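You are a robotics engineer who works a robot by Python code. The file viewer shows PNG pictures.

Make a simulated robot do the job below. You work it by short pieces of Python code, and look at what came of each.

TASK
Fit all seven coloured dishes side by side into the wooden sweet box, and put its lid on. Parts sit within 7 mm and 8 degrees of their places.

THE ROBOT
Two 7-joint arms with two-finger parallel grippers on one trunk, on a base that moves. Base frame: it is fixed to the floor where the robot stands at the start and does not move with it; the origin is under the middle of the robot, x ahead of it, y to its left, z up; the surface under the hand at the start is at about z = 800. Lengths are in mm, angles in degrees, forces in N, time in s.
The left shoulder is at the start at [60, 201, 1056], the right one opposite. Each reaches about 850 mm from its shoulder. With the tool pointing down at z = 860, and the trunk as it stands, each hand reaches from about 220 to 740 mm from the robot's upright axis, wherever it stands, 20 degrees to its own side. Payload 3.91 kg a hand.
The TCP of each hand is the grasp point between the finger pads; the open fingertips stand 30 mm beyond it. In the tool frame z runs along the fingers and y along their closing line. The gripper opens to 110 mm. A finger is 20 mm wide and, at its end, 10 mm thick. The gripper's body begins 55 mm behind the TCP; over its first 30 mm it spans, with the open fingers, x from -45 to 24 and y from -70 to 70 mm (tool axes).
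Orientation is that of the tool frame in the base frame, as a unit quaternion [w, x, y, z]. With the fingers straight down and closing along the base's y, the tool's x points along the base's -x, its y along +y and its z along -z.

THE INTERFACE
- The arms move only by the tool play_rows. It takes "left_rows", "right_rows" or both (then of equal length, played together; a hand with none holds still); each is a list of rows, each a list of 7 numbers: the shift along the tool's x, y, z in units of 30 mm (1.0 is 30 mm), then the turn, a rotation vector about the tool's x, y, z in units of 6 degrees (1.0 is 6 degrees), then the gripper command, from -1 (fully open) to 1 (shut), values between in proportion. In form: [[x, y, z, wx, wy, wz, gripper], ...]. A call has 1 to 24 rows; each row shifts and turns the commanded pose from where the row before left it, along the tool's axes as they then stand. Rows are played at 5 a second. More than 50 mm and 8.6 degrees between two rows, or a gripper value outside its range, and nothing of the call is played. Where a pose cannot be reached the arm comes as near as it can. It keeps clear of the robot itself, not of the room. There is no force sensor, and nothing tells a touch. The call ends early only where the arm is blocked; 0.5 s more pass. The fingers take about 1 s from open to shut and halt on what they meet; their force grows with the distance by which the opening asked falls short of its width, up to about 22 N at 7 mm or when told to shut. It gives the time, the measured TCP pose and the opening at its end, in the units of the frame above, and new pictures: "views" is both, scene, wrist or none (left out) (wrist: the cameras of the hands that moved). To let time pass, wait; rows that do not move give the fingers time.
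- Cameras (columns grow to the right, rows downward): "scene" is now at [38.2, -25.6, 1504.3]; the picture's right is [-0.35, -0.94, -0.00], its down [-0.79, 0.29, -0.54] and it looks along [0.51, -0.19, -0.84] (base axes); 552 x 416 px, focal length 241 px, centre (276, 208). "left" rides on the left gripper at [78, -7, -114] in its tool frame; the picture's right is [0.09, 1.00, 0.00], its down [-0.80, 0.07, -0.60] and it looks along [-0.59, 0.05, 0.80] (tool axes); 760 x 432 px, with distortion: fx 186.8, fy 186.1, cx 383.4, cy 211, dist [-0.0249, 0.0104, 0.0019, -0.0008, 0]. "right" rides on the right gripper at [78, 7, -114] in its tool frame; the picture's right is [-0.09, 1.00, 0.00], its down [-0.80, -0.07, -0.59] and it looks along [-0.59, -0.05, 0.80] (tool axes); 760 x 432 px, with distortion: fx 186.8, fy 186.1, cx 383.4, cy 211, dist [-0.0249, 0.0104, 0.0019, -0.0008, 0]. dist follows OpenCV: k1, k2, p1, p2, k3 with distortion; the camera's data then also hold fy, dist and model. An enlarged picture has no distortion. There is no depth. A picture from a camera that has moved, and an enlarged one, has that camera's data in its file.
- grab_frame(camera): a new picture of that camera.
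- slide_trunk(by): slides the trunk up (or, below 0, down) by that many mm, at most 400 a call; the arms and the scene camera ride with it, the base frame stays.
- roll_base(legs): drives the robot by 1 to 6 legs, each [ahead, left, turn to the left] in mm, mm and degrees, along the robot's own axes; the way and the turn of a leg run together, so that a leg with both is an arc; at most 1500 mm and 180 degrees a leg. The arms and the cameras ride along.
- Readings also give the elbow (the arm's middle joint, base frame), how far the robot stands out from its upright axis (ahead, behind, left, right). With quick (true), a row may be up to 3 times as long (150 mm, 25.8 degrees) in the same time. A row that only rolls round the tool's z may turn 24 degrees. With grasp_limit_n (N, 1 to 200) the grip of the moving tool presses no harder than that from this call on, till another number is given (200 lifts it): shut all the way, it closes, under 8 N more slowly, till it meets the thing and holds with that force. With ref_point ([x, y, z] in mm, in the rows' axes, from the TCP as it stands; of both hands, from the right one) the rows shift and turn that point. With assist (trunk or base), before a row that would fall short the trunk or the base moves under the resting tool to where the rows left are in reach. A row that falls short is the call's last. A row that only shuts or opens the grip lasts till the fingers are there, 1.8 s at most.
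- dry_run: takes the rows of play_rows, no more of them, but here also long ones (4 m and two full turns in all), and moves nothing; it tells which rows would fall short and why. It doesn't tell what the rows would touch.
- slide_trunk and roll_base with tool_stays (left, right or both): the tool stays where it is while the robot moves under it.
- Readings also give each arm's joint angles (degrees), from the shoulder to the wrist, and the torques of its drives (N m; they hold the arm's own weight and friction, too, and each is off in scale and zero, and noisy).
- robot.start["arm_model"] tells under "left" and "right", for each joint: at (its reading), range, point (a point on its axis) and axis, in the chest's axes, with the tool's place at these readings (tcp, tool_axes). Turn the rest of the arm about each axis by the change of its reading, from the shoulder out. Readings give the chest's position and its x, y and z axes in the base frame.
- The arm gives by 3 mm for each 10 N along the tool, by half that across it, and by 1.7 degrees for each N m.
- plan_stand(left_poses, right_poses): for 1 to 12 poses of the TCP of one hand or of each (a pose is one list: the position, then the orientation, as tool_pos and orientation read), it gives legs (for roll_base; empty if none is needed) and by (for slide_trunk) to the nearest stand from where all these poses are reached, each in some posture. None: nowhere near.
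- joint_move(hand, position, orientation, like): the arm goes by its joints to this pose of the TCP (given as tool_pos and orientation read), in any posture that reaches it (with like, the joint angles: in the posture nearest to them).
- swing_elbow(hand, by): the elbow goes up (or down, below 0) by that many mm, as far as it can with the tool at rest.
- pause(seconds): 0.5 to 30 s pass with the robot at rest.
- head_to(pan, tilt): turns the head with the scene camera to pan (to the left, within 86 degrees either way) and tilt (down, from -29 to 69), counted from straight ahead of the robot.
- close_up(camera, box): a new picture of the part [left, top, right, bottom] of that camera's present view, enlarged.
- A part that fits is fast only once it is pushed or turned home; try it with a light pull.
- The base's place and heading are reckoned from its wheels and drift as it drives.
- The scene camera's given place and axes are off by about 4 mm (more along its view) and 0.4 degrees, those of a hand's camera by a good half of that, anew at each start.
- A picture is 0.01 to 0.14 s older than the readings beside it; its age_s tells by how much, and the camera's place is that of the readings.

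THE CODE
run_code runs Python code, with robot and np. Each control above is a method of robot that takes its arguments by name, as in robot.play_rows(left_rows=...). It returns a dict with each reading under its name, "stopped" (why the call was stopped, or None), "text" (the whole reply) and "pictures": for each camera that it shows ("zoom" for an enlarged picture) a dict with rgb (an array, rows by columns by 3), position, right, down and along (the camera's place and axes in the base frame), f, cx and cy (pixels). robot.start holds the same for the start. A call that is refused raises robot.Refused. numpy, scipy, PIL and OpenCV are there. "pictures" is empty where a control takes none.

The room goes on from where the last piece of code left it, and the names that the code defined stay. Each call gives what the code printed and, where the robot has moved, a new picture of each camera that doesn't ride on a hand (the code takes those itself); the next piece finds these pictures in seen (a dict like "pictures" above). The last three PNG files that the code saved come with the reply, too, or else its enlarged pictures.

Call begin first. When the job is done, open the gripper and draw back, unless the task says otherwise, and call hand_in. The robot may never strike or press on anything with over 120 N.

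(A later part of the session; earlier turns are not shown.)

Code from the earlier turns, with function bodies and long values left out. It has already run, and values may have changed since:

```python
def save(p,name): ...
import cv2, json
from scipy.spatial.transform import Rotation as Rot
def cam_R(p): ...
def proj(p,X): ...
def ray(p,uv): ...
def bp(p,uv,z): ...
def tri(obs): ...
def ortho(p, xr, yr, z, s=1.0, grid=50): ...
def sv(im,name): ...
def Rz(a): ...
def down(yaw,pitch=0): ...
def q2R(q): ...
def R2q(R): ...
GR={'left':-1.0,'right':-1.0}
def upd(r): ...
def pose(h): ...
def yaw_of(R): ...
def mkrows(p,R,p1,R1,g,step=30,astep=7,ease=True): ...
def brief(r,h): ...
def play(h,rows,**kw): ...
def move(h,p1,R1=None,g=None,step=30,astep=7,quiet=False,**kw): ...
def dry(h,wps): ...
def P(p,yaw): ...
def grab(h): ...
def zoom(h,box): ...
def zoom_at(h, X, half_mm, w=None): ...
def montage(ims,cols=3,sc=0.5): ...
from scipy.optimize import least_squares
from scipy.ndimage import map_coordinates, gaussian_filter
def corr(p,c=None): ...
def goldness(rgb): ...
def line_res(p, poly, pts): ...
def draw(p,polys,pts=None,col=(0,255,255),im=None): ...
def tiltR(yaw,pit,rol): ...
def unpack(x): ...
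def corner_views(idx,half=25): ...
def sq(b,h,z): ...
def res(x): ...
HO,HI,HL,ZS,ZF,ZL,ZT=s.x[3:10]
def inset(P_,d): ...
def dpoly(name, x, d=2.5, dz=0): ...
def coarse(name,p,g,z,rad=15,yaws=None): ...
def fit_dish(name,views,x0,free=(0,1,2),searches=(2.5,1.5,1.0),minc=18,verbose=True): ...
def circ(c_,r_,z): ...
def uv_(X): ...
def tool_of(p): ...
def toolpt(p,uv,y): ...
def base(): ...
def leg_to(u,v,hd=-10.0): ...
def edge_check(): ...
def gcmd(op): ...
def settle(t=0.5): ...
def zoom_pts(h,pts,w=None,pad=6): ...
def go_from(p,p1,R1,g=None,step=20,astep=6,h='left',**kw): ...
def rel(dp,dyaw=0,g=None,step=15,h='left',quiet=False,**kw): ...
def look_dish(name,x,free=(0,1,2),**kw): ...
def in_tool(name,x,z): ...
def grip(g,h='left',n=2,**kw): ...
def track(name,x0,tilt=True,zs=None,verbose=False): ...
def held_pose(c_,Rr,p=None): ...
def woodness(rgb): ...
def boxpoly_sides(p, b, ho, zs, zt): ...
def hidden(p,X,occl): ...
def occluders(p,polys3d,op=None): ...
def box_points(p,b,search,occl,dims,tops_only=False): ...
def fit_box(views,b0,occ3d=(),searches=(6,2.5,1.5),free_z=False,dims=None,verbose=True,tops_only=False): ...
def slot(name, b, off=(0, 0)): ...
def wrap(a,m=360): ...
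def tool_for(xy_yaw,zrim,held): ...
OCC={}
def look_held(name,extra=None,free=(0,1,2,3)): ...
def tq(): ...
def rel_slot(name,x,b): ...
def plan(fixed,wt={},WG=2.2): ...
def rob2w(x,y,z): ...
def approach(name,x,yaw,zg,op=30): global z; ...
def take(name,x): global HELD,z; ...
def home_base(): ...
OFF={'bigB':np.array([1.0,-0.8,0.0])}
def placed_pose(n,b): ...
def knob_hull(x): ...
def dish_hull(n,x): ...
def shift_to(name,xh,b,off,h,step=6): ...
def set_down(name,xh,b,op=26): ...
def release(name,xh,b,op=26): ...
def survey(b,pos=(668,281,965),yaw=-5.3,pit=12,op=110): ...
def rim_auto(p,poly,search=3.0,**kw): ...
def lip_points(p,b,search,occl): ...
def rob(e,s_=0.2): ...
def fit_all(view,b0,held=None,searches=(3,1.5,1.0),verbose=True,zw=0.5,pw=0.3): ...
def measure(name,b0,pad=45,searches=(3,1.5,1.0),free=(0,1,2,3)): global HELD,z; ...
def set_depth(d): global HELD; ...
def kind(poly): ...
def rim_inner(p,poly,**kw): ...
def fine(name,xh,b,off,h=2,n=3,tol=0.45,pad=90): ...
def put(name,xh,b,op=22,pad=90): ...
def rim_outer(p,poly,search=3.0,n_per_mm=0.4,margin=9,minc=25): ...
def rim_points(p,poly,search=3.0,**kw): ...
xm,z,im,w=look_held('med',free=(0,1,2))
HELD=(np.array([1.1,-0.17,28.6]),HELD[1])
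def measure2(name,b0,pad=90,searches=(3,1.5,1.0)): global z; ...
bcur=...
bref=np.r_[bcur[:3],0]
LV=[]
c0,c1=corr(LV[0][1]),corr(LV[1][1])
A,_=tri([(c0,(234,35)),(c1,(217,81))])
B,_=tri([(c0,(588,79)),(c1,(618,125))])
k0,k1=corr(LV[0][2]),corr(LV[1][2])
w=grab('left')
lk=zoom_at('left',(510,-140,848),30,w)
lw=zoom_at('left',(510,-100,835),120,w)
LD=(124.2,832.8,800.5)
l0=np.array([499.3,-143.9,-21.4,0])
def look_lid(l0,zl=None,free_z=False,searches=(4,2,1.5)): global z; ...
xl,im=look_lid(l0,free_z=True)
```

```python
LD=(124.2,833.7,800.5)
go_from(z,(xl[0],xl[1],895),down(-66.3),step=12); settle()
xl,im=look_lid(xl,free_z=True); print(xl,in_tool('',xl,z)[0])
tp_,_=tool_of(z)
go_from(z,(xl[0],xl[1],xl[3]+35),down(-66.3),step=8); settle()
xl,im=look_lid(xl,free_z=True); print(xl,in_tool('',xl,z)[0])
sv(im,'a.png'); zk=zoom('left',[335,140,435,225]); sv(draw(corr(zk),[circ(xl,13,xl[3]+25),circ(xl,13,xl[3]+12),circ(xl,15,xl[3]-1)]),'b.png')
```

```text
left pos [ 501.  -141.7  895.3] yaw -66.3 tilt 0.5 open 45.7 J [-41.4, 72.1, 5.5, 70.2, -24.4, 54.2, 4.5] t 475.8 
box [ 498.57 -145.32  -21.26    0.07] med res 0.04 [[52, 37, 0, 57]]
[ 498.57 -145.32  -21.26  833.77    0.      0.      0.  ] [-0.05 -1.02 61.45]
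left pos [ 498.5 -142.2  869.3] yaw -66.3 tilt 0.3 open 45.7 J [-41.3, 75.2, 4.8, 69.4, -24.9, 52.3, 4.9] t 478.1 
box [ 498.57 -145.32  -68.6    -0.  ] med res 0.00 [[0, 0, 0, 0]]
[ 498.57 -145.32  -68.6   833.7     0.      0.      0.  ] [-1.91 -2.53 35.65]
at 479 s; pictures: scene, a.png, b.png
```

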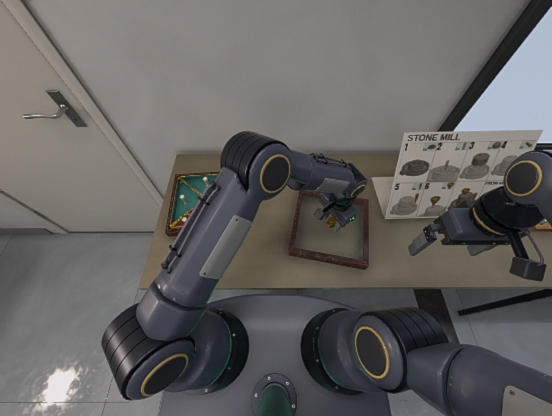

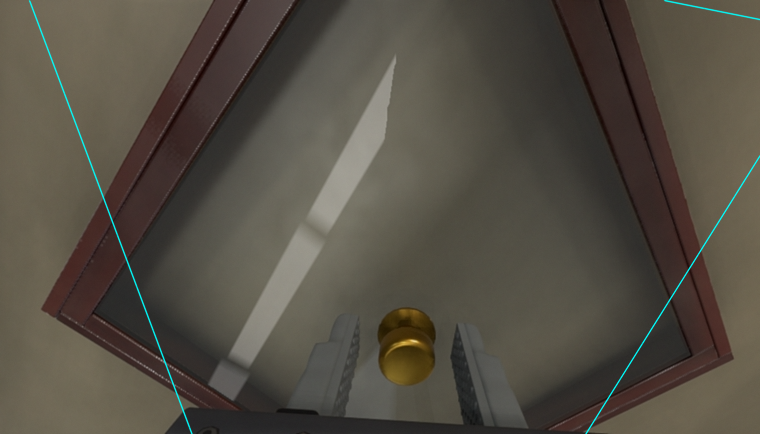

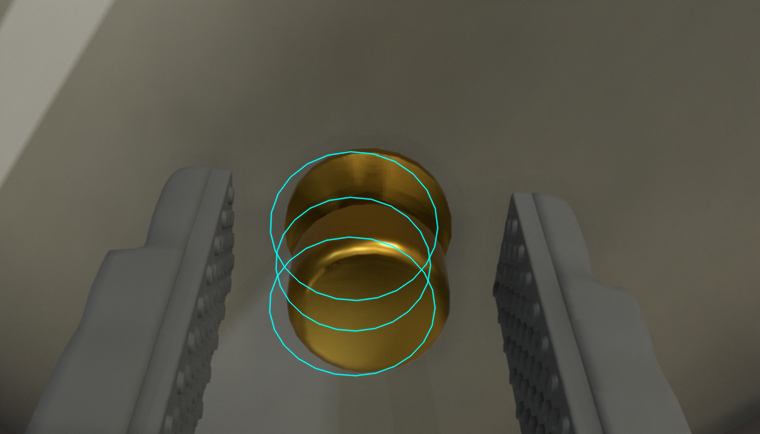

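```python
def edge_pts(p,Q,search,sign,occl,sides=range(4),margin=8,thr=8):
    # step of 'woodness' across the square Q; sign=+1: wood lies inside, -1: wood lies outside
    if 'wood' not in p: p['wood']=gaussian_filter(woodness(p['rgb']),0.7)
    g=p['wood']; Hh,Ww=g.shape; out=[]
    for i in sides:
        a,c_=Q[i],Q[(i+1)%4]; L=np.linalg.norm(c_-a); t=(c_-a)/L; n=np.array([t[1],-t[0],0])*sign
        for s_ in np.arange(margin,L-margin,3.):
            X=a+t*s_; u0=proj(p,X)[0]
            if not(6<u0[0]<Ww-6 and 6<u0[1]<Hh-6) or hidden(p,X,occl) or hidden(p,X+3*n,occl): continue
            d=proj(p,X+t)[0]-u0; d/=np.linalg.norm(d); nn=np.array([-d[1],d[0]]); sc=(proj(p,X+n)[0]-u0)@nn
            if sc<0: nn=-nn; sc=-sc
            ks=np.arange(-search*sc-2,search*sc+2,0.25)
            pr=np.mean([map_coordinates(g,[u0[1]+nn[1]*ks+d[1]*o,u0[0]+nn[0]*ks+d[0]*o],order=1,mode='nearest') for o in(-2,-1,0,1,2)],0)
            gr=pr[:-8]-pr[8:]
            cand=[k for k in range(1,len(gr)-1) if gr[k]>=gr[k-1] and gr[k]>=gr[k+1] and gr[k]>max(thr,0.6*gr.max())]
            if cand: out.append((i,u0+nn*ks[cand[-1]+4]))
    return out
def lidQ(x,h=124.2,dz=0):
    Q=sq([0,0,0],h,dz); Rr=Rot.from_rotvec(np.radians([x[4],x[5],0])).as_matrix()@Rz(x[2]); return Q@Rr.T+[x[0],x[1],x[3]]
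def fit_lid(view,x0,free=(0,1,2,3),searches=(6,3,1.5,1.2),verbose=True):
    p=corr(view); x=np.array(x0,float); occ=occluders(p,[]); free=list(free); W=np.array([.1,.1,.5,.1,.3,.3])
    for srch in searches:
        PT=edge_pts(p,lidQ(x),srch,1,occ)
        def res(y):
            xx=x.copy(); xx[free]=y
            return np.r_[rob(line_res(p,lidQ(xx),PT)),(xx[:6]-x0[:6])*W]
        s=least_squares(res,x[free]); x[free]=s.x
    if verbose: print('lid',x[:6],'med res %.2f'%np.median(abs(s.fun)),np.bincount([q[0] for q in PT],minlength=4))
    return x,draw(p,[lidQ(x)],PT)
xl=np.array([498.6,-144.3,-21.26,833.7,0,0,0])
xl,im=fit_lid(z,xl); print(in_tool('',xl,z)[0]); sv(im,'a.png')
x2,_=fit_lid(z,xl,free=range(6))
```

```text
lid [ 500.17 -143.14  -21.25  834.03    0.      0.  ] med res 0.03 [48 23 23 53]
[-0.56 -0.19 35.33]
lid [ 500.2  -143.14  -21.26  834.03    0.03    0.02] med res 0.03 [48 23 23 53]
at 479 s; pictures: a.png
```

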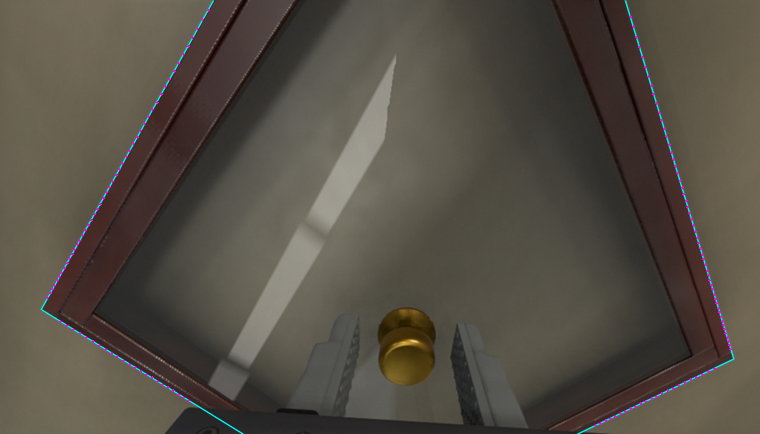

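```python
def look_lid(x0,free=range(6),searches=(6,3,1.5,1.2)):
    global z
    w=grab('left')
    if x0 is None: x0=held_full(w)
    uv=proj(corr(w),lidQ(x0,132)); l,t=np.maximum(uv.min(0),0); r_,b_=np.minimum(uv.max(0),[760,240])
    z=zoom('left',[l,t,r_,b_])
    x,im=fit_lid(z,x0,free=free,searches=searches); h=in_tool('',x,z); print('  in tool',h[0],'tilt',np.degrees(h[1][:2,2]),'tool',tool_of(z)[0])
    return x,im
def held_full(p):
    tp,tR=tool_of(p); X=tp+tR@HELD[0]; Rd=tR@HELD[1]; n=Rd[:,2]
    return np.array([X[0],X[1],np.degrees(np.arctan2(Rd[1,0]-Rd[0,1],Rd[0,0]+Rd[1,1])),X[2],np.degrees(-n[1]),np.degrees(n[0]),0])
rel((0,0,-1.5),step=2); settle()
grip(gcmd(32),n=1); grip(1.0,n=1); r=settle(1.5); print(r['left_opening']); tq()
xl,im=look_lid(xl); HELD=in_tool('',xl,z)
for dz,st in ((4,2),(4,2),(10,4)):
    rel((0,0,dz),step=st); settle(); tq()
    xl,im=look_lid(None); h=in_tool('',xl,z)
    if abs(h[0][2]-HELD[0][2])>1.5: print('SLIP'); break
sv(im,'a.png')
```

```text
left pos [ 498.7 -142.3  866. ] yaw -66.5 tilt 0.3 open 45.7 J [-41.3, 75.4, 4.7, 69.4, -24.9, 52.1, 4.9] t 479.1 
left pos [ 499.  -142.7  868.1] yaw -66.4 tilt 0.3 open 31.9 J [-41.0, 75.7, 5.0, 68.7, -24.6, 52.9, 4.5] t 480.4 
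left pos [ 499.5 -142.5  868.3] yaw -66.3 tilt 0.4 open 25.4 J [-41.3, 75.5, 4.8, 69.0, -24.8, 52.5, 4.8] t 481.2 
25.2
   torques [-6.92, -21.83, 1.49, -2.65, -0.05, -0.03, -0.06]
lid [ 498.96 -144.56  -21.23  833.07    0.05    0.11] med res 0.03 [47 23 23 53]
  in tool [ 0.07 -0.38 33.81] tilt [0.1  0.34] tool [ 499.23 -144.63  866.89]
left pos [ 497.8 -143.7  869.3] yaw -66.3 tilt 0.3 open 25.2 J [-41.4, 75.3, 4.8, 69.1, -24.7, 52.7, 4.8] t 483.8 
   torques [-6.81, -24.4, 1.8, -3.75, -0.14, -0.2, -0.05]
lid [ 497.72 -145.2   -21.28  836.41    0.06    0.15] med res 0.03 [47 23 23 53]
  in tool [ 0.04 -0.37 33.82] tilt [0.11 0.32] tool [ 498.02 -145.25  870.23]
left pos [ 499.  -144.   875.9] yaw -66.3 tilt 0.3 open 25.2 J [-41.4, 74.7, 5.0, 68.9, -24.6, 53.4, 4.7] t 485.6 
   torques [-7.52, -24.12, 1.62, -3.75, -0.17, -0.1, -0.04]
lid [ 498.99 -144.88  -21.27  842.67   -0.05    0.05] med res 0.03 [47 23 23 53]
  in tool [ 0.04 -0.36 33.81] tilt [0.14 0.33] tool [ 499.22 -144.89  876.48]
left pos [ 499.4 -143.3  885.7] yaw -66.4 tilt 0.4 open 25.2 J [-41.6, 73.5, 5.1, 69.4, -24.4, 54.2, 4.6] t 487.6 
   torques [-7.11, -23.89, 1.69, -3.83, -0.15, -0.14, -0.06]
lid [ 498.02 -144.42  -21.22  851.8     0.01    0.05] med res 0.03 [47 23 23 53]
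  in tool [ 0.04 -0.38 33.82] tilt [0.13 0.32] tool [ 498.27 -144.46  885.62]
at 488 s; pictures: scene, a.png
```

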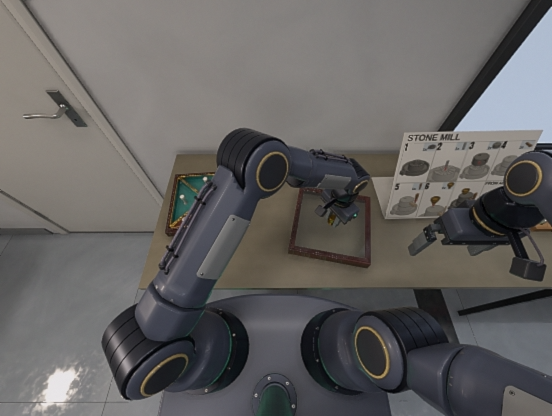

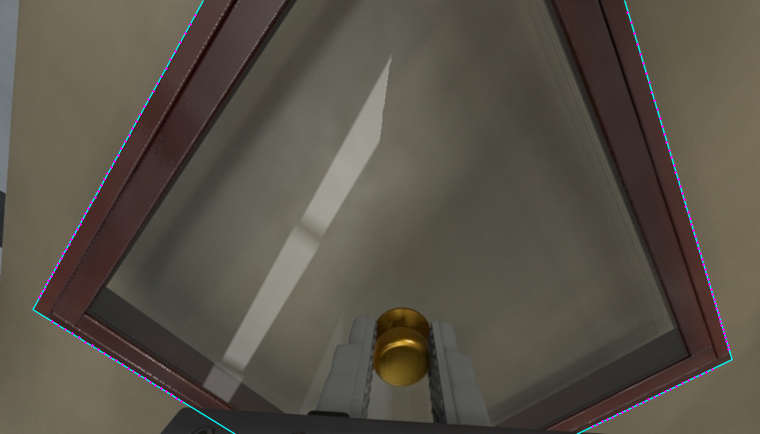

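```python
HELD=h
rel((0,0,80),step=15); settle()
xl,im=look_lid(None)
tp,tR=tool_for(np.r_[bref[:3]],864.5+65,HELD); print(tp,yaw_of(tR))
print(dry('left',[((540,20,965),down(-62)),(tp,tR),(tp-[0,0,70],tR)]))
move('left',(540,20,965),down(-62),step=15,astep=2); settle()
xl,im=look_lid(None); sv(im,'a.png')
```

```text
left pos [ 498.6 -143.2  965.2] yaw -66.4 tilt 0.2 open 25.2 J [-43.0, 65.7, 6.7, 68.6, -22.5, 63.0, 3.5] t 490.4 
lid [ 498.02 -143.44  -21.32  930.96    0.06    0.1 ] med res 0.03 [47 23 23 53]
  in tool [ 0.02 -0.37 33.85] tilt [0.14 0.32] tool [ 498.27 -143.5   964.81]
[674.11 271.34 963.32] -50.336509010933376
every row is in reach
left pos [538.7  20.1 964.5] yaw -62.3 tilt 0.4 open 25.2 J [-29.3, 48.0, 2.8, 94.0, -24.8, 51.9, -3.2] t 494.3 
lid [539.75  18.18 -17.23 931.21   0.05   0.45] med res 0.04 [47 23 23 52]
  in tool [ 0.08 -0.27 33.85] tilt [0.22 0.37] tool [540.16  17.99 965.06]
at 495 s; pictures: scene, a.png
```

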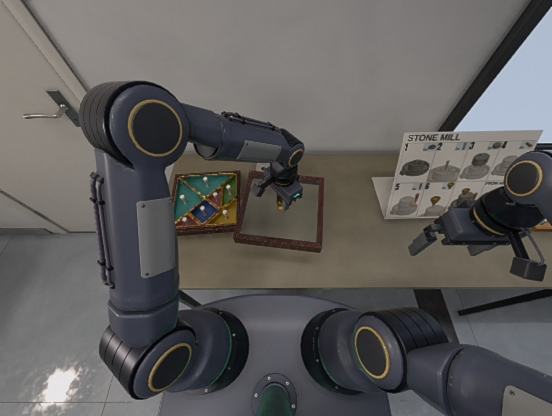

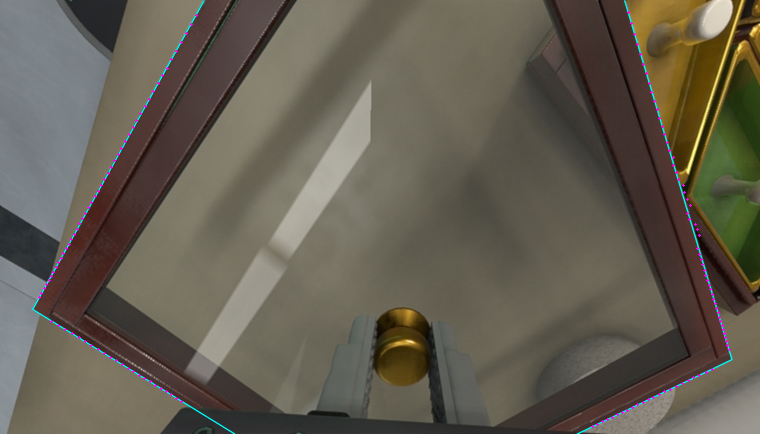

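```python
def lid_hulls(x):
    out=[]
    for i in range(4):
        j=(i+1)%4
        out.append(np.array([lidQ(x,h_,dz)[k] for h_,dz in((124.5,0),(105,0),(105,-6),(117.5,-33),(124.5,-33)) for k in(i,j)]))
    out.append(np.r_[circ(x,16,x[3]-1),circ(x,14,x[3]+26)])
    return out
_occ0=occluders; EXTRA=[]
def occluders(p,polys3d,op=None): return _occ0(p,list(polys3d)+EXTRA,op)
def measure_lid(searches=(3,1.5,1)):
    global HELD
    EXTRA.clear()
    xl,im0=look_lid(None,searches=(2,1.5,1.2))
    EXTRA.extend(lid_hulls(xl))
    try: b,im=fit_all(z,bref,None,searches=searches)
    finally: EXTRA.clear()
    im=draw(corr(z),[lidQ(xl)],col=(255,255,255),im=im)
    e=np.r_[Rz(b[2])[:2,:2].T@(xl[:2]-b[:2]),wrap(xl[2]-b[2],90)]
    print('  lid off',e,'top above shoulder %.1f'%(xl[3]-ZS-b[3]),'tilt',xl[4:6])
    return xl,b,im
move('left',tp,tR,step=15,astep=2); settle()
xl,bcur,im=measure_lid(searches=(4,2.5,1.5,1)); sv(im,'a.png'); save(z,'b.png')
```

```text
left pos [674.9 270.8 962.6] yaw -49.9 tilt 0.3 open 25.2 J [1.7, 40.0, -2.4, 86.9, -22.8, 53.8, -29.8] t 500.5 
lid [674.44 269.96  -4.82 928.74  -0.57  -0.08] med res 0.03 [47 23 23 53]
  in tool [ 0.07 -0.41 33.83] tilt [0.14 0.33] tool [674.66 270.32 962.57]
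assembly [675.77 271.82  -5.36  -0.8 ] sd [0.03 0.03 0.02 0.06] med res 0.22 [59, 39, 41, 63] lip 0 {'bigB': [50, 12, 46], 'bigA': [68, 46, 50], 's1': [15, 19, 15], 'par': [8, 12, 18], 's2': [18, 6, 0], 'sq': [20, 20, 20, 20]}
  lid off [-1.15 -1.98  0.55] top above shoulder 98.5 tilt [-0.57 -0.08]
at 501 s; pictures: scene, a.png, b.png
```

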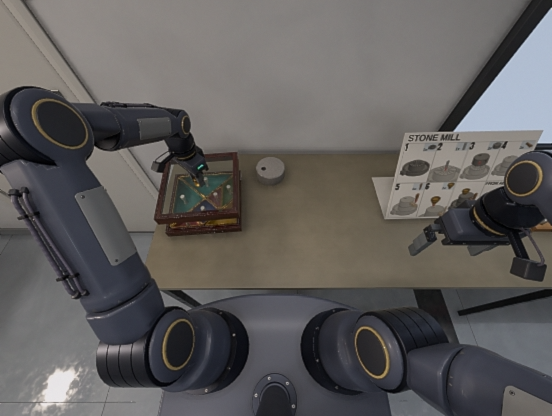

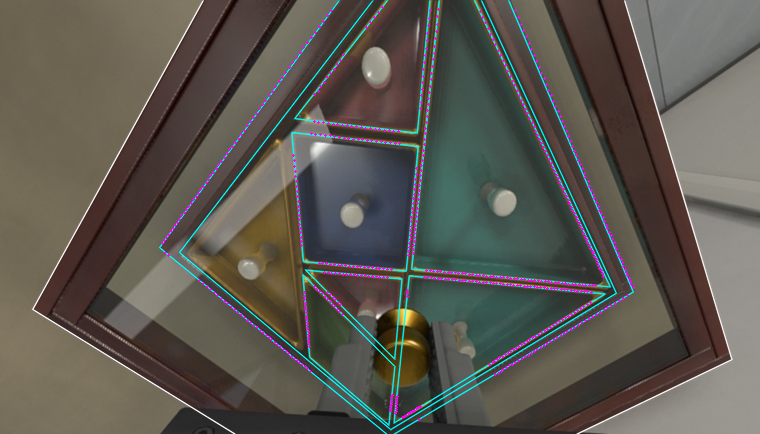

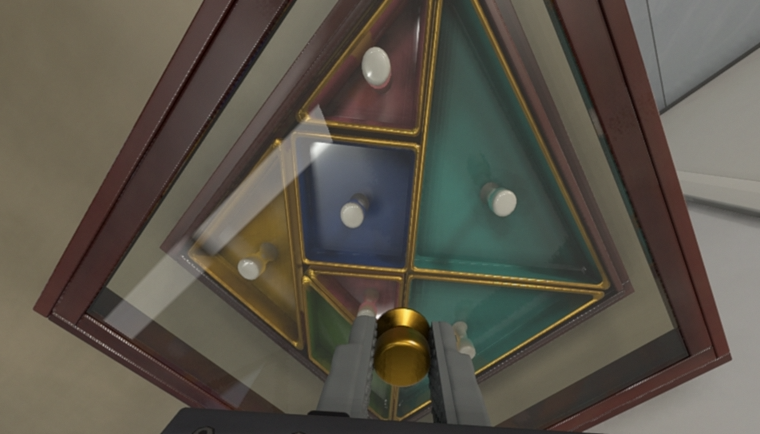

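```python
bref=np.r_[bcur[:3],0]
def lid_shift(xl,b,h,step=6,gain=1.0,tilt=True):
    p,R=pose('left')
    dR=Rz(gain*wrap(b[2]-xl[2],90))
    if tilt: dR=dR@Rot.from_rotvec(np.radians([-xl[4]*0.8,-xl[5]*0.8,0])).as_matrix()
    v=R@HELD[0]
    dp=np.r_[gain*(b[:2]-xl[:2]),ZS+b[3]+h-xl[3]]+(v-dR@v)
    r=play('left',mkrows(p,R,p+dp,dR@R,GR['left'],step,2)); brief(r,'left'); settle(); tq()
lid_shift(xl,bcur,65,step=10); xl,bcur,im=measure_lid()
lid_shift(xl,bcur,46,step=6); xl,bcur,im=measure_lid()
lid_shift(xl,bcur,43,step=3,gain=0.8); xl,bcur,im=measure_lid()
sv(im,'a.png')
```

```text
left pos [675.1 272.4 929.7] yaw -50.3 tilt 0.3 open 25.2 J [2.5, 43.6, -3.2, 87.4, -24.0, 49.7, -29.5] t 502.9 
   torques [-8.2, -20.18, 1.61, -3.34, -0.18, -0.18, -0.08]
lid [675.01 272.79  -5.33 896.67   0.05   0.02] med res 0.03 [47 23 23 53]
  in tool [ 0.05 -0.42 33.82] tilt [0.13 0.32] tool [675.27 272.81 930.5 ]
assembly [675.59 272.54  -5.43   0.14] sd [0.04 0.03 0.02 0.06] med res 0.20 [0, 38, 39, 0] lip 0 {'bigB': [50, 9, 34], 'bigA': [64, 44, 50], 's1': [1, 15, 13], 'par': [7, 10, 18], 's2': [18, 10, 0], 'sq': [20, 20, 20, 20]}
  lid off [-0.6   0.2   0.09] top above shoulder 65.5 tilt [0.05 0.02]
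left pos [676.8 272.5 911.2] yaw -50.3 tilt 0.3 open 25.2 J [3.1, 45.9, -3.6, 87.3, -24.4, 47.3, -29.2] t 505.0 
   torques [-8.5, -20.69, 1.78, -3.48, -0.14, -0.09, -0.03]
lid [676.17 271.51  -5.29 876.09  -0.06   0.03] med res 0.03 [47 23 23 53]
  in tool [ 0.03 -0.41 33.82] tilt [0.12 0.33] tool [676.42 271.61 909.91]
assembly [675.94 271.19  -5.38  -1.05] sd [0.04 0.03 0.02 0.06] med res 0.18 [0, 14, 29, 0] lip 0 {'bigB': [39, 9, 34], 'bigA': [59, 42, 43], 's1': [0, 19, 11], 'par': [0, 11, 18], 's2': [10, 10, 0], 'sq': [20, 20, 20, 20]}
  lid off [0.2  0.34 0.09] top above shoulder 46.1 tilt [-0.06  0.03]
left pos [675.4 273.  908. ] yaw -50.9 tilt 0.5 open 25.2 J [3.1, 46.2, -3.6, 87.5, -24.7, 46.8, -29.5] t 506.7 
   torques [-8.12, -19.92, 1.28, -3.35, -0.14, -0.17, -0.01]
lid [675.93 271.84  -5.83 873.29   0.22  -0.05] med res 0.03 [47 23 23 53]
  in tool [ 0.03 -0.4  33.83] tilt [0.05 0.3 ] tool [676.12 271.81 907.12]
assembly [676.44 271.83  -5.48  -0.8 ] sd [0.04 0.03 0.02 0.06] med res 0.19 [0, 0, 0, 0] lip 0 {'bigB': [33, 8, 34], 'bigA': [60, 42, 45], 's1': [0, 19, 11], 'par': [0, 11, 18], 's2': [10, 10, 0], 'sq': [20, 20, 20, 20]}
  lid off [-0.51 -0.04 -0.35] top above shoulder 43.0 tilt [ 0.22 -0.05]
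at 507 s; pictures: scene, a.png
```

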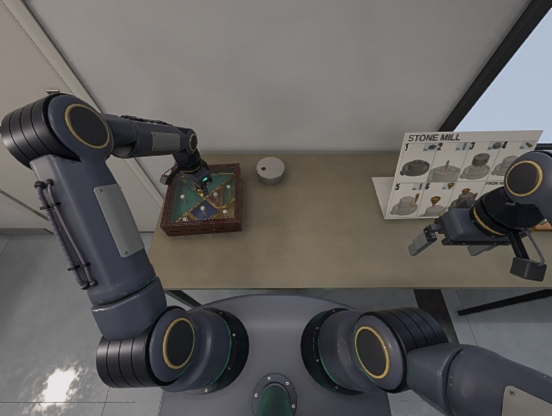

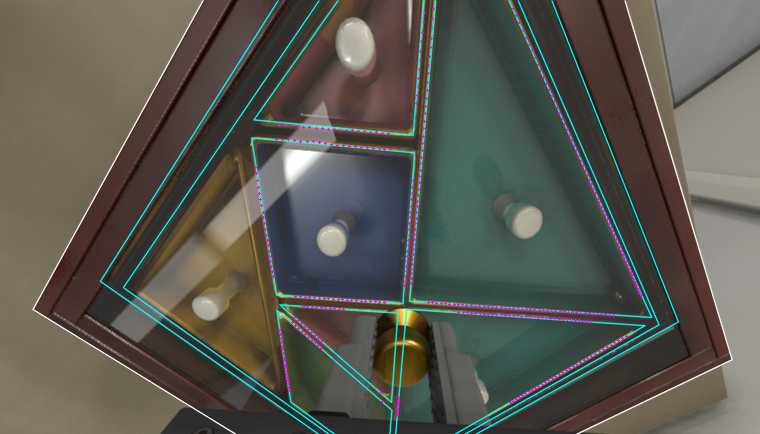

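```python
rel((0.4,0,0),dyaw=0.15,step=2); settle(); xl,bcur,im=measure_lid()
e=np.r_[xl[:2]-bcur[:2],wrap(xl[2]-bcur[2],90)]
if np.abs(e[:2]).max()+abs(e[2])*2<1.4:
    for dz in (-3,-3):
        rel((0,0,dz),step=2); settle(); tq(); xl,bcur,im=measure_lid()
sv(im,'a.png')
```

```text
left pos [677.2 272.7 906.3] yaw -50.7 tilt 0.4 open 25.2 J [3.1, 46.3, -3.6, 87.2, -24.6, 47.1, -29.5] t 507.7 
lid [676.1  270.88  -5.75 873.93   0.15  -0.02] med res 0.03 [47 23 23 53]
  in tool [ 0.06 -0.4  33.84] tilt [0.02 0.28] tool [676.31 270.89 907.78]
assembly [675.71 270.99  -5.43  -0.3 ] sd [0.04 0.03 0.02 0.06] med res 0.20 [0, 0, 0, 0] lip 0 {'bigB': [39, 9, 34], 'bigA': [60, 41, 44], 's1': [0, 18, 11], 'par': [0, 11, 18], 's2': [11, 11, 0], 'sq': [20, 20, 20, 20]}
  lid off [ 0.4  -0.07 -0.31] top above shoulder 43.2 tilt [ 0.15 -0.02]
left pos [676.4 273.2 903.9] yaw -50.8 tilt 0.1 open 25.2 J [3.5, 46.5, -3.4, 87.2, -24.4, 46.7, -29.8] t 509.4 
   torques [-8.62, -20.66, 1.44, -3.29, -0.13, -0.1, -0.07]
lid [675.5  270.7   -5.75 870.23   0.58   0.21] med res 0.03 [47 24 23 53]
  in tool [ 0.23 -0.27 33.91] tilt [-0.6  -0.15] tool [675.83 270.68 904.13]
assembly [675.21 270.52  -5.47  -1.15] sd [0.04 0.03 0.02 0.06] med res 0.20 [0, 0, 0, 0] lip 0 {'bigB': [33, 9, 34], 'bigA': [60, 41, 43], 's1': [0, 18, 11], 'par': [0, 11, 18], 's2': [10, 10, 0], 'sq': [20, 20, 20, 20]}
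  lid off [ 0.27  0.2  -0.29] top above shoulder 40.3 tilt [0.58 0.21]
left pos [676.7 272.1 902.1] yaw -50.8 tilt 0.2 open 25.2 J [3.6, 46.8, -3.5, 87.4, -24.4, 46.2, -29.7] t 511.0 
   torques [-8.64, -20.44, 1.69, -3.55, -0.12, -0.04, -0.05]
lid [676.15 272.61  -5.67 866.76   0.49   0.07] med res 0.03 [47 24 23 53]
  in tool [ 0.2  -0.27 33.91] tilt [-0.47 -0.14] tool [676.43 272.6  900.67]
assembly [676.22 272.77  -5.43  -1.62] sd [0.04 0.03 0.03 0.06] med res 0.22 [0, 0, 0, 0] lip 0 {'bigB': [31, 9, 35], 'bigA': [59, 41, 43], 's1': [0, 19, 10], 'par': [0, 12, 18], 's2': [9, 10, 0], 'sq': [20, 20, 20, 19]}
  lid off [-0.05 -0.17 -0.24] top above shoulder 37.3 tilt [0.49 0.07]
at 512 s; pictures: scene, a.png
```

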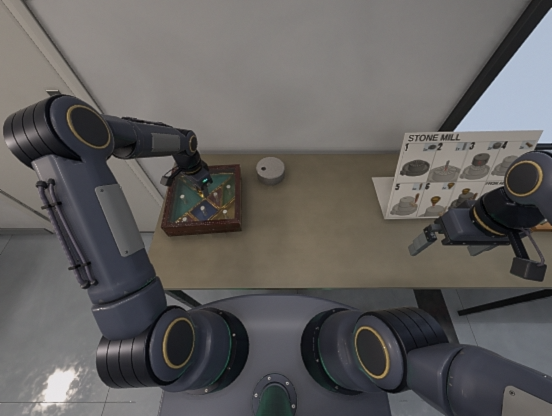

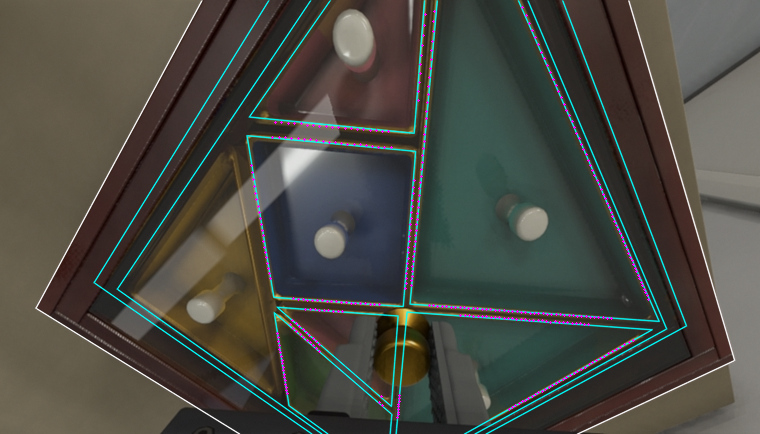

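```python
HELD=in_tool('',xl,z)
for dz in (-2,-2,-2):
    rel((0,0,dz),step=2); settle(); tq(); xl,bcur,im=measure_lid()
sv(im,'a.png')
sp=grab('scene'); save(zoom('scene',[150,150,260,245]),'b.png')
```

```text
left pos [676.1 272.5 900.5] yaw -50.8 tilt 0.2 open 25.2 J [3.7, 47.0, -3.4, 87.2, -24.4, 46.2, -29.8] t 512.0 
   torques [-8.13, -17.6, 1.52, -2.1, -0.08, -0.28, -0.07]
lid [675.75 271.94  -5.64 866.86   0.06   0.14] med res 0.03 [47 23 23 53]
  in tool [ 0.11 -0.31 33.93] tilt [-0.21 -0.01] tool [676.07 272.11 900.79]
assembly [675.79 271.98  -5.41  -0.7 ] sd [0.04 0.03 0.03 0.06] med res 0.21 [0, 0, 0, 0] lip 0 {'bigB': [33, 8, 35], 'bigA': [52, 41, 44], 's1': [0, 19, 10], 'par': [0, 12, 18], 's2': [9, 10, 0], 'sq': [20, 20, 20, 19]}
  lid off [-0.03 -0.04 -0.23] top above shoulder 36.5 tilt [0.06 0.14]
left pos [676.1 272.4 900.5] yaw -50.8 tilt 0.2 open 25.2 J [3.8, 47.1, -3.4, 87.1, -24.3, 46.3, -29.9] t 513.0 
   torques [-7.2, -15.34, 1.25, -1.71, -0.07, -0.57, -0.11]
lid [675.74 271.96  -5.64 866.84   0.06   0.14] med res 0.03 [47 23 23 53]
  in tool [ 0.12 -0.32 33.94] tilt [-0.21 -0.01] tool [676.07 272.13 900.78]
assembly [675.78 272.01  -5.42  -0.73] sd [0.04 0.03 0.03 0.06] med res 0.20 [0, 0, 0, 0] lip 0 {'bigB': [33, 8, 35], 'bigA': [52, 41, 45], 's1': [0, 19, 10], 'par': [0, 12, 18], 's2': [9, 10, 0], 'sq': [20, 20, 20, 19]}
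  lid off [-0.04 -0.06 -0.23] top above shoulder 36.5 tilt [0.06 0.14]
left pos [676.1 272.4 900.5] yaw -50.8 tilt 0.0 open 25.2 J [3.8, 47.1, -3.4, 87.1, -24.3, 46.3, -29.9] t 513.8 
   torques [-7.21, -14.13, 1.13, -1.68, -0.08, -0.71, -0.04]
lid [675.77 271.94  -5.64 866.87   0.08   0.15] med res 0.03 [47 23 23 53]
  in tool [ 0.1  -0.32 33.92] tilt [-0.23 -0.  ] tool [676.09 272.13 900.79]
assembly [675.82 272.    -5.41  -0.72] sd [0.04 0.03 0.03 0.06] med res 0.21 [0, 0, 0, 0] lip 0 {'bigB': [32, 8, 35], 'bigA': [52, 41, 43], 's1': [0, 19, 10], 'par': [0, 12, 18], 's2': [9, 10, 0], 'sq': [20, 20, 20, 19]}
  lid off [-0.05 -0.06 -0.23] top above shoulder 36.5 tilt [0.08 0.15]
at 514 s; pictures: scene, a.png, b.png
```

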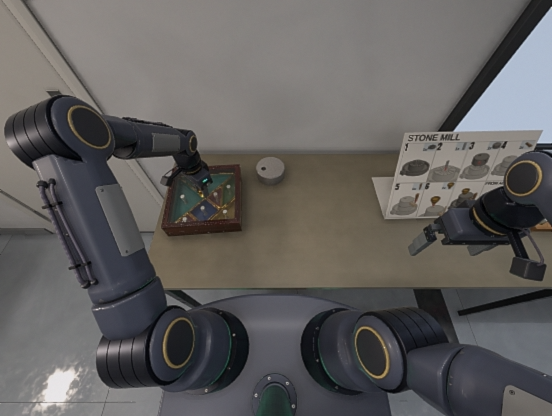

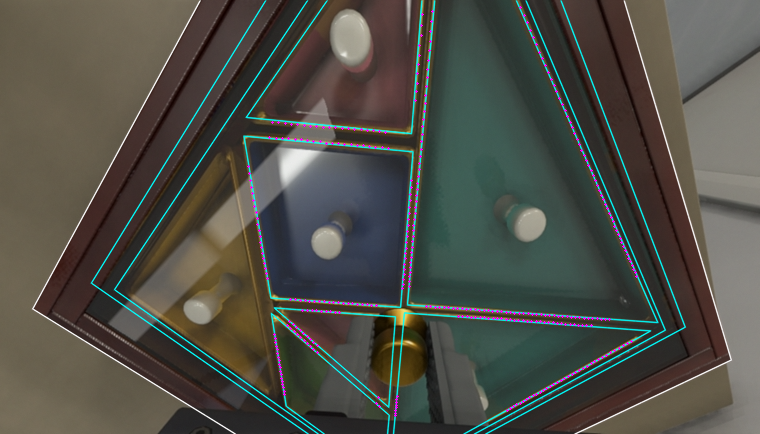

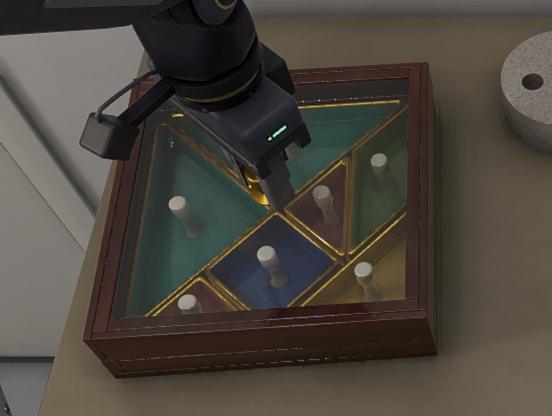

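```python
rel((0,0,5),step=2); settle(); tq()
grip(gcmd(46),n=1); settle()
rel((0,0,60),step=12)
EXTRA.clear()
p_=(520,285,960); print(dry('left',[(p_,down(-5.3)),((490,290,880),tiltR(-5.3,-25,0))]))
move('left',p_,down(-5.3),g=gcmd(110))
move('left',(490,290,900),tiltR(-5.3,-15,0),step=15); settle()
w=grab('left'); save(w,'a.png')
cs=sq(np.r_[bcur[:3]],124.3,832)
zc=[zoom_pts('left',[X+[0,0,-34],X+[0,0,38]],w,pad=10) for X in (cs[0],(cs[0]+cs[1])/2,cs[1])]
sv(montage([q['rgb'] for q in zc],2,1),'b.png')
```

```text
left pos [676.1 272.4 900.5] yaw -50.8 tilt 0.0 open 25.2 J [3.7, 47.0, -3.4, 87.3, -24.4, 46.2, -29.8] t 515.6 
   torques [-8.35, -18.83, 1.31, -2.31, -0.11, -0.03, -0.12]
left pos [675.4 271.1 900.5] yaw -50.8 tilt 0.4 open 46.3 J [3.3, 47.2, -3.8, 87.2, -24.7, 46.3, -29.3] t 516.9 
left pos [675.3 272.2 960.1] yaw -50.8 tilt 0.4 open 46.3 J [1.4, 40.7, -2.7, 86.5, -23.4, 53.9, -30.2] t 519.5 
every row is in reach
left pos [520.8 284.6 960.6] yaw -5.2 tilt 0.1 open 110.1 J [-12.1, 22.9, -17.4, 121.1, -22.2, 37.5, 18.6] t 521.9 
left pos [488.7 289.9 899.2] yaw -5.3 tilt 15.0 open 110.1 J [-27.4, 34.2, -41.0, 138.5, -36.2, -4.4, 33.7] t 524.2
at 525 s; pictures: scene, a.png, b.png
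```

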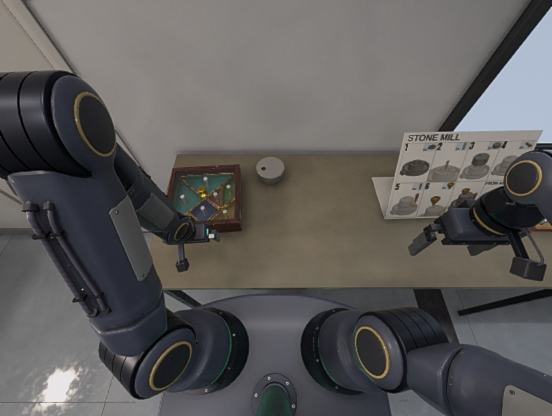

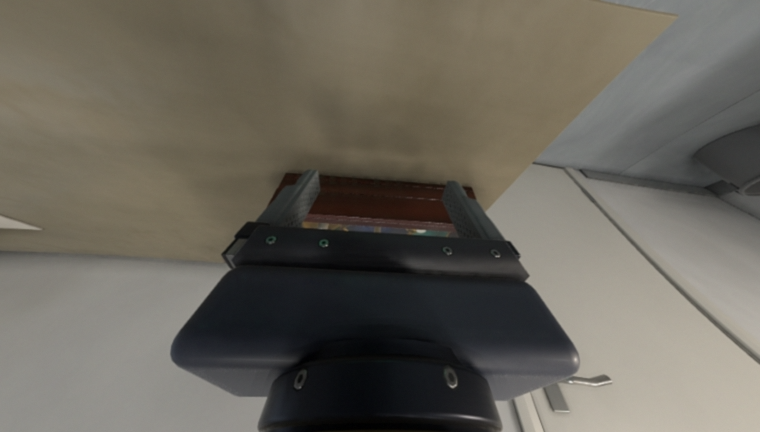

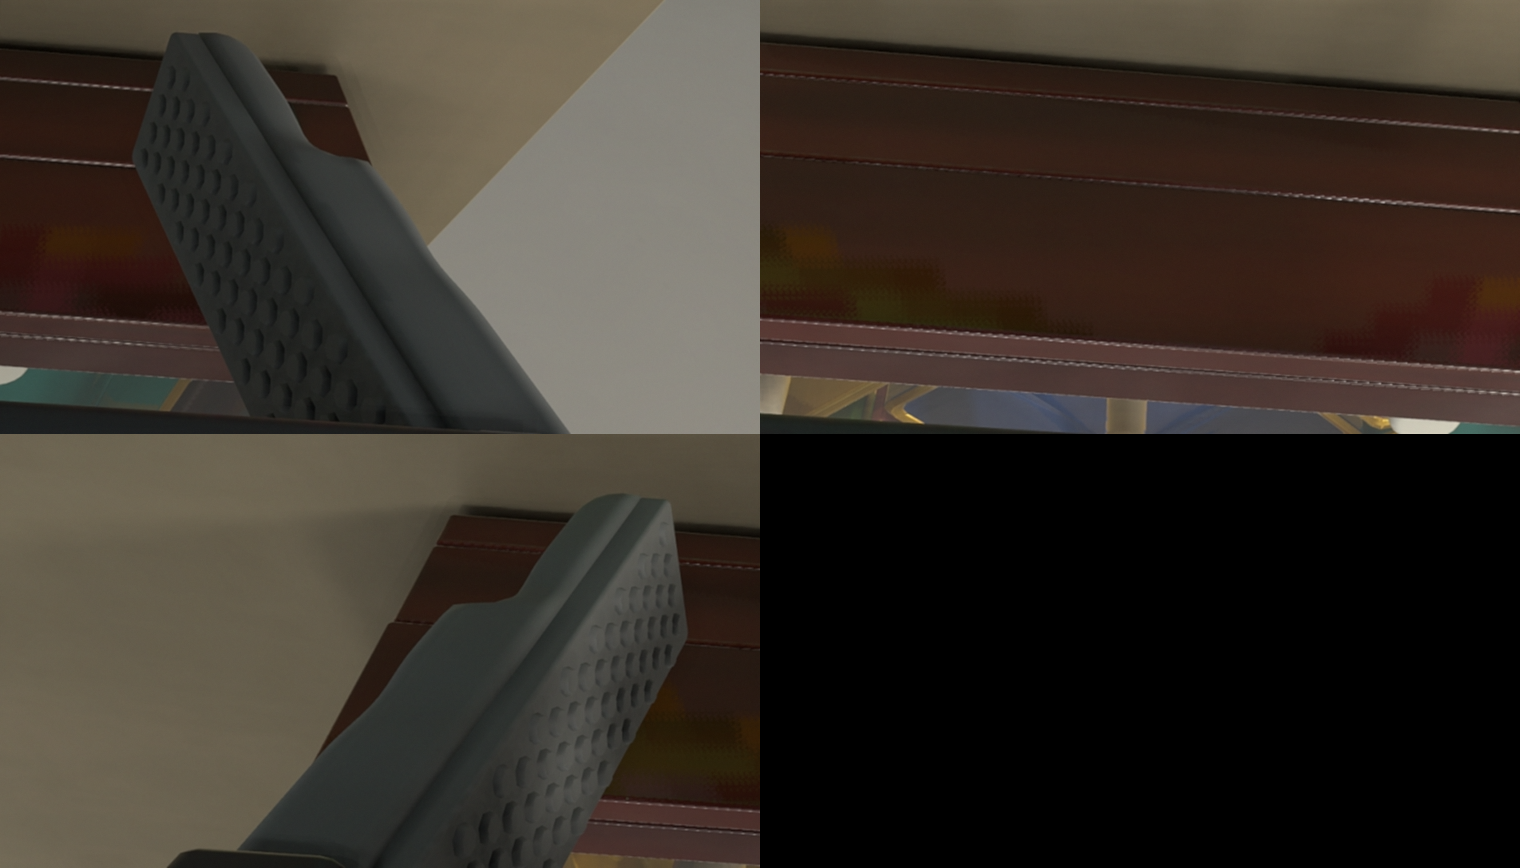

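```python
move('left',(510,280,985),down(-5.3),step=15)
print(dry('left',[((640,90,985),down(60)),((655,75,935),tiltR(84.7,-15,0))]))
move('left',(640,90,985),down(60))
move('left',(655,75,935),tiltR(84.7,-15,0),step=15); settle()
w=grab('left')
zc=[zoom_pts('left',[X+[0,0,-34],X+[0,0,38]],w,pad=10) for X in (cs[1],(cs[1]+cs[2])/2,cs[2])]
sv(montage([q['rgb'] for q in zc]+[w['rgb']],2,1),'b.png')
move('left',(650,120,1010),down(50),step=20)
move('left',(690,268,1010),tiltR(-5.3,12,0)); settle()
w=grab('left'); z=zoom_pts('left',sq(bref,130,866),w)
xl,im=fit_lid(z,np.array([675.8,272,-5.6,866.8,0,0,0]),free=range(6))
EXTRA.extend(lid_hulls(xl)); b,im=fit_all(z,np.r_[xl[:2],-5.4,0]); 
p=corr(z); OCC.clear(); OCC[id(p)]=occluders(p,[])+[cv2.convexHull(proj(p,knob_hull(placed_pose(n,b))).astype(np.float32)) for n in OFF]
for n in OFF:
    x,_=fit_dish(n,[p],placed_pose(n,b),free=(0,1,2),searches=(2,1.2,1),verbose=False); print(n,rel_slot(n,x,b))
OCC.clear(); EXTRA.clear()
print('lid vs box',xl[:2]-b[:2],xl[2]-b[2])
save(z,'a.png')
```

```text
left pos [508.  281.9 981. ] yaw -5.3 tilt 0.1 open 110.1 J [-12.9, 18.1, -15.0, 122.6, -23.7, 41.9, 21.4] t 526.9 
every row is in reach
left pos [639.8  88.9 987.1] yaw 59.9 tilt 0.0 open 110.1 J [-30.8, 49.1, -19.8, 81.7, -5.1, 56.9, 89.7] t 530.7 
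left pos [655.7  74.6 935.1] yaw 84.9 tilt 14.9 open 110.1 J [-38.7, 64.9, -30.8, 71.8, -4.6, 61.6, 118.5] t 532.7 
left pos [ 648.6  119.6 1009.1] yaw 50.0 tilt 0.1 open 110.1 J [-27.7, 44.9, -18.8, 82.2, -7.4, 59.4, 77.5] t 535.4 
left pos [ 690.2  269.7 1010. ] yaw -5.3 tilt 12.3 open 110.1 J [-2.2, 45.5, -7.0, 68.2, -14.6, 78.5, 8.0] t 538.2 
lid [680.38 271.6   -5.37 868.83  -0.09   0.19] med res 0.06 [78 43  0 43]
assembly [674.84 272.64  -5.22  -0.09] sd [0.03 0.02 0.02 0.08] med res 0.13 [0, 0, 0, 0] lip 0 {'bigB': [34, 41, 75], 'bigA': [35, 37, 38], 's1': [0, 19, 8], 'par': [16, 32, 19, 4], 's2': [18, 26, 13], 'sq': [19, 20, 20, 19]}
bigB [ 0.47 -0.55  0.13]
bigA [-0.25 -1.55  0.05]
s1 [-0.79 -1.14  0.28]
par [-2.47  1.12 -0.26]
s2 [-1.79  1.57 -0.03]
sq [-2.56 -1.22  0.16]
lid vs box [ 5.54 -1.04] -0.1518715542703184
at 539 s; pictures: scene, b.png, a.png
```

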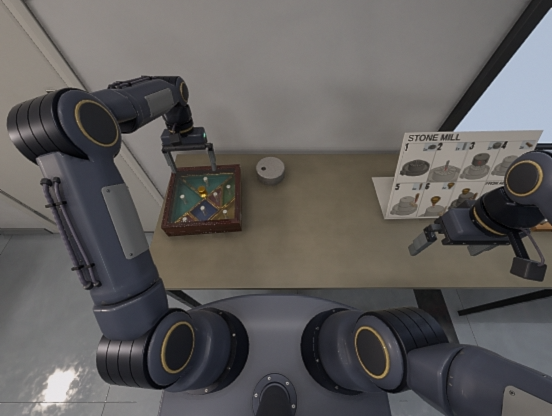

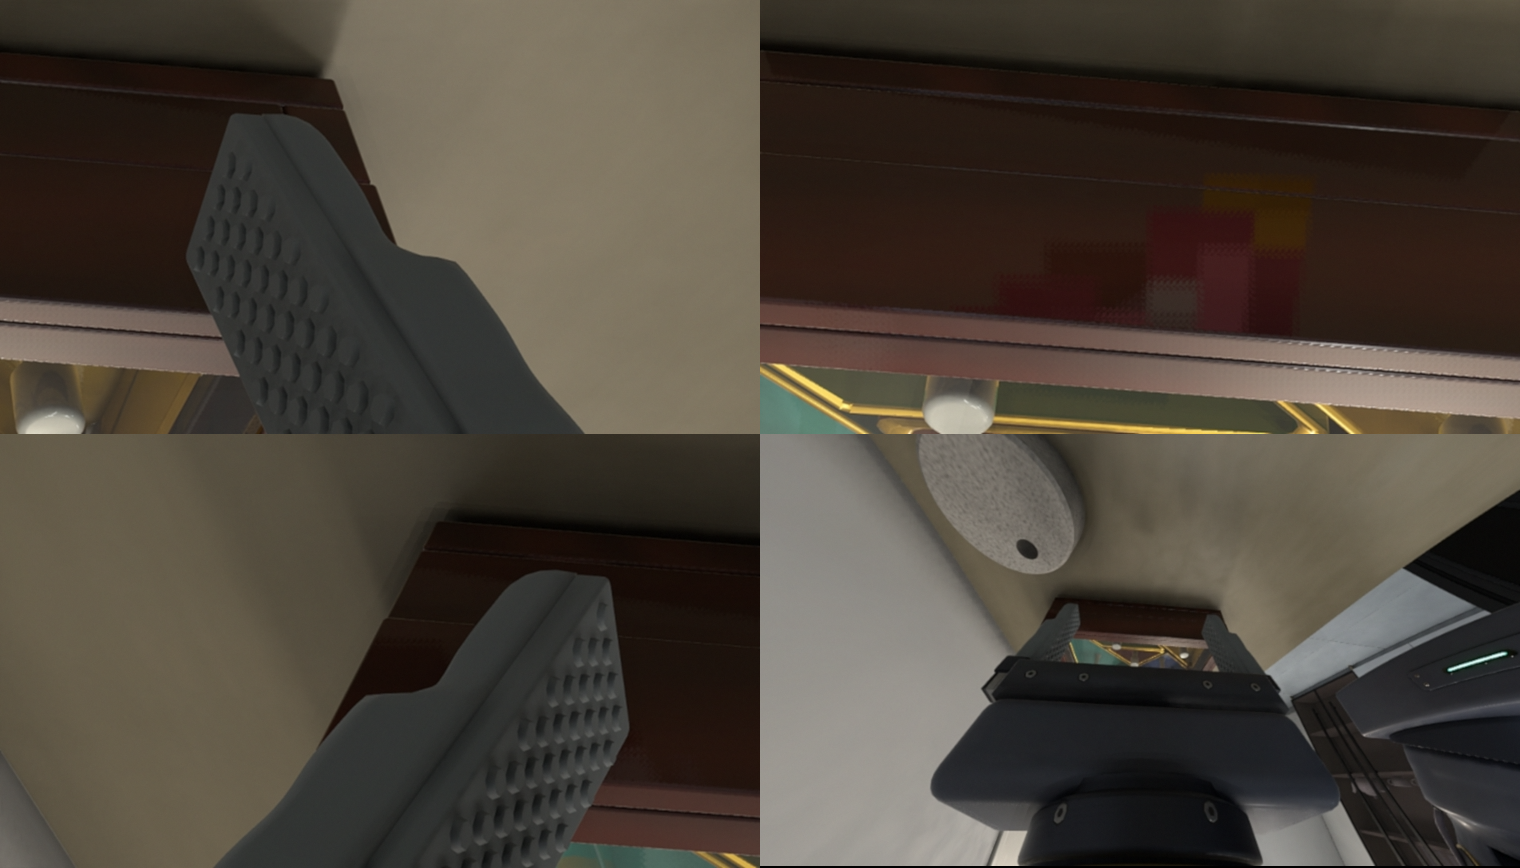

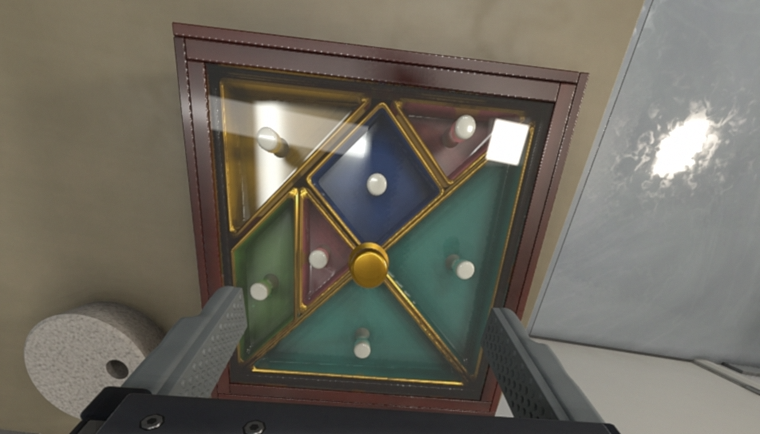

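```python
x2,im=fit_lid(z,np.array([b[0],b[1],-5.5,867.0,0,0,0]),free=(0,1,2,3),searches=(2,1.5,1.2)); print('lid vs box',x2[:2]-b[:2],x2[2]-b[2])
im=draw(corr(z),[lidQ(xl)],col=(255,0,0),im=im)
sv(cv2.resize(im[:220,150:610],None,fx=2,fy=2,interpolation=cv2.INTER_CUBIC),'a.png')
move('left',rob2w(330,330,1080),down(-10),g=-1.0); settle(1.0)
r=upd(robot.head_to(pan=5,tilt=55)); print(r['text'])
save(zoom('scene',[140,130,330,275]),'b.png')
```

```text
lid [674.7  272.    -5.41 868.95   0.     0.  ] med res 0.06 [78 45  0 45]
lid vs box [-0.14 -0.64] -0.19038020941129918
left pos [ 491.1  387.5 1078.4] yaw -9.8 tilt 0.3 open 110.1 J [2.2, -1.7, -11.1, 116.3, -22.3, 62.3, -3.1] t 542.1 
time: 544.2
left_tool_pos: [491.1, 387.4, 1078.4]
left_orientation: [0.002, 0.085, 0.996, -0.001]
left_opening: 110.1
left_joint angles: [2.1, -1.7, -11.1, 116.3, -22.3, 62.3, -3.1]
left_joint torques: [-2.87, -6.27, 1.06, -3.55, -0.21, -0.12, -0.06]
left_elbow: [217.8, 422.2, 1428.1]
right_tool_pos: [276.7, -255.7, 1125.6]
right_orientation: [0.0, 0.088, 0.996, -0.001]
right_opening: 110.0
right_joint angles: [-8.4, -24.4, -17.2, 123.6, -27.6, 78.4, -2.1]
right_joint torques: [0.16, 1.03, 2.27, -5.23, 0.03, 0.03, 0.04]
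right_elbow: [-20.1, -191.6, 1392.8]
trunk travel left (down, up): [-555.0, 35.0]
robot x, y, heading: [110.4, 119.4, -9.8]
stands out: [372.0, 287.0, 402.0, 408.0]
chest position: [111.8, 115.6, 1110.2]
chest axes: [[0.9849, -0.1731, -0.0005], [0.1731, 0.9849, 0.0], [0.0005, -0.0001, 1.0]]
head pan, tilt: [5.0, 55.0]
at 544 s; pictures: scene, a.png, b.png
```

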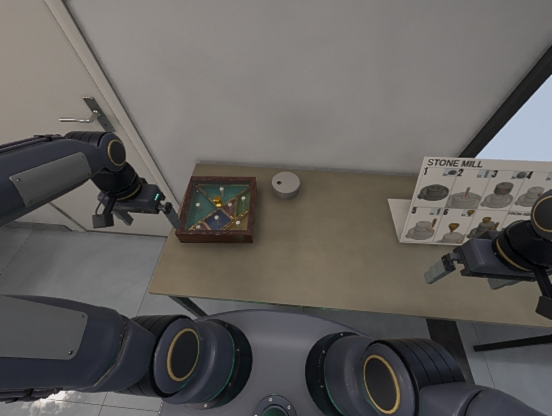

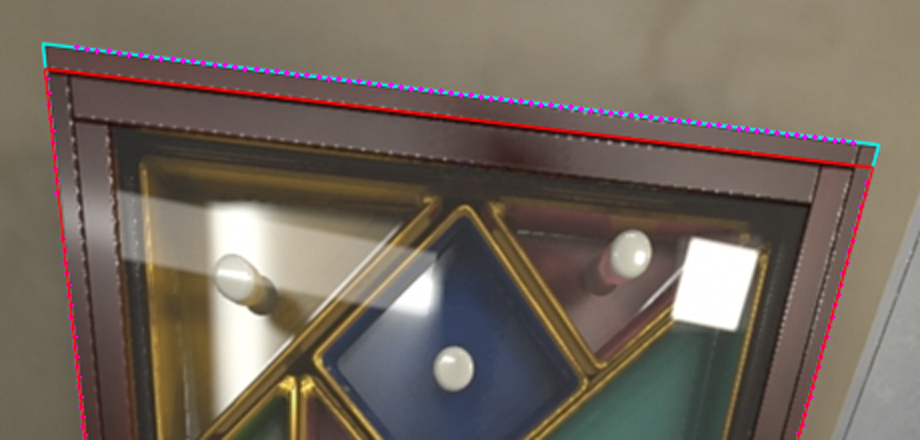

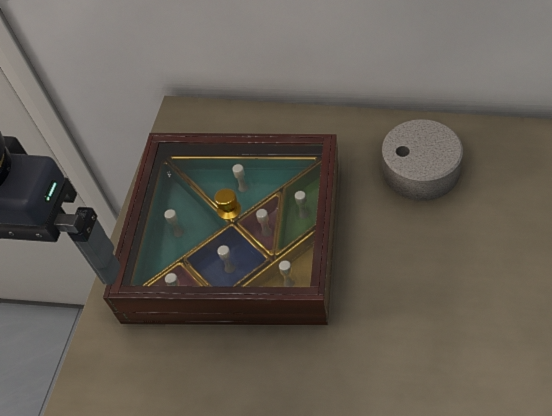

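Request:
hand_in()

```text
Handed in.
```

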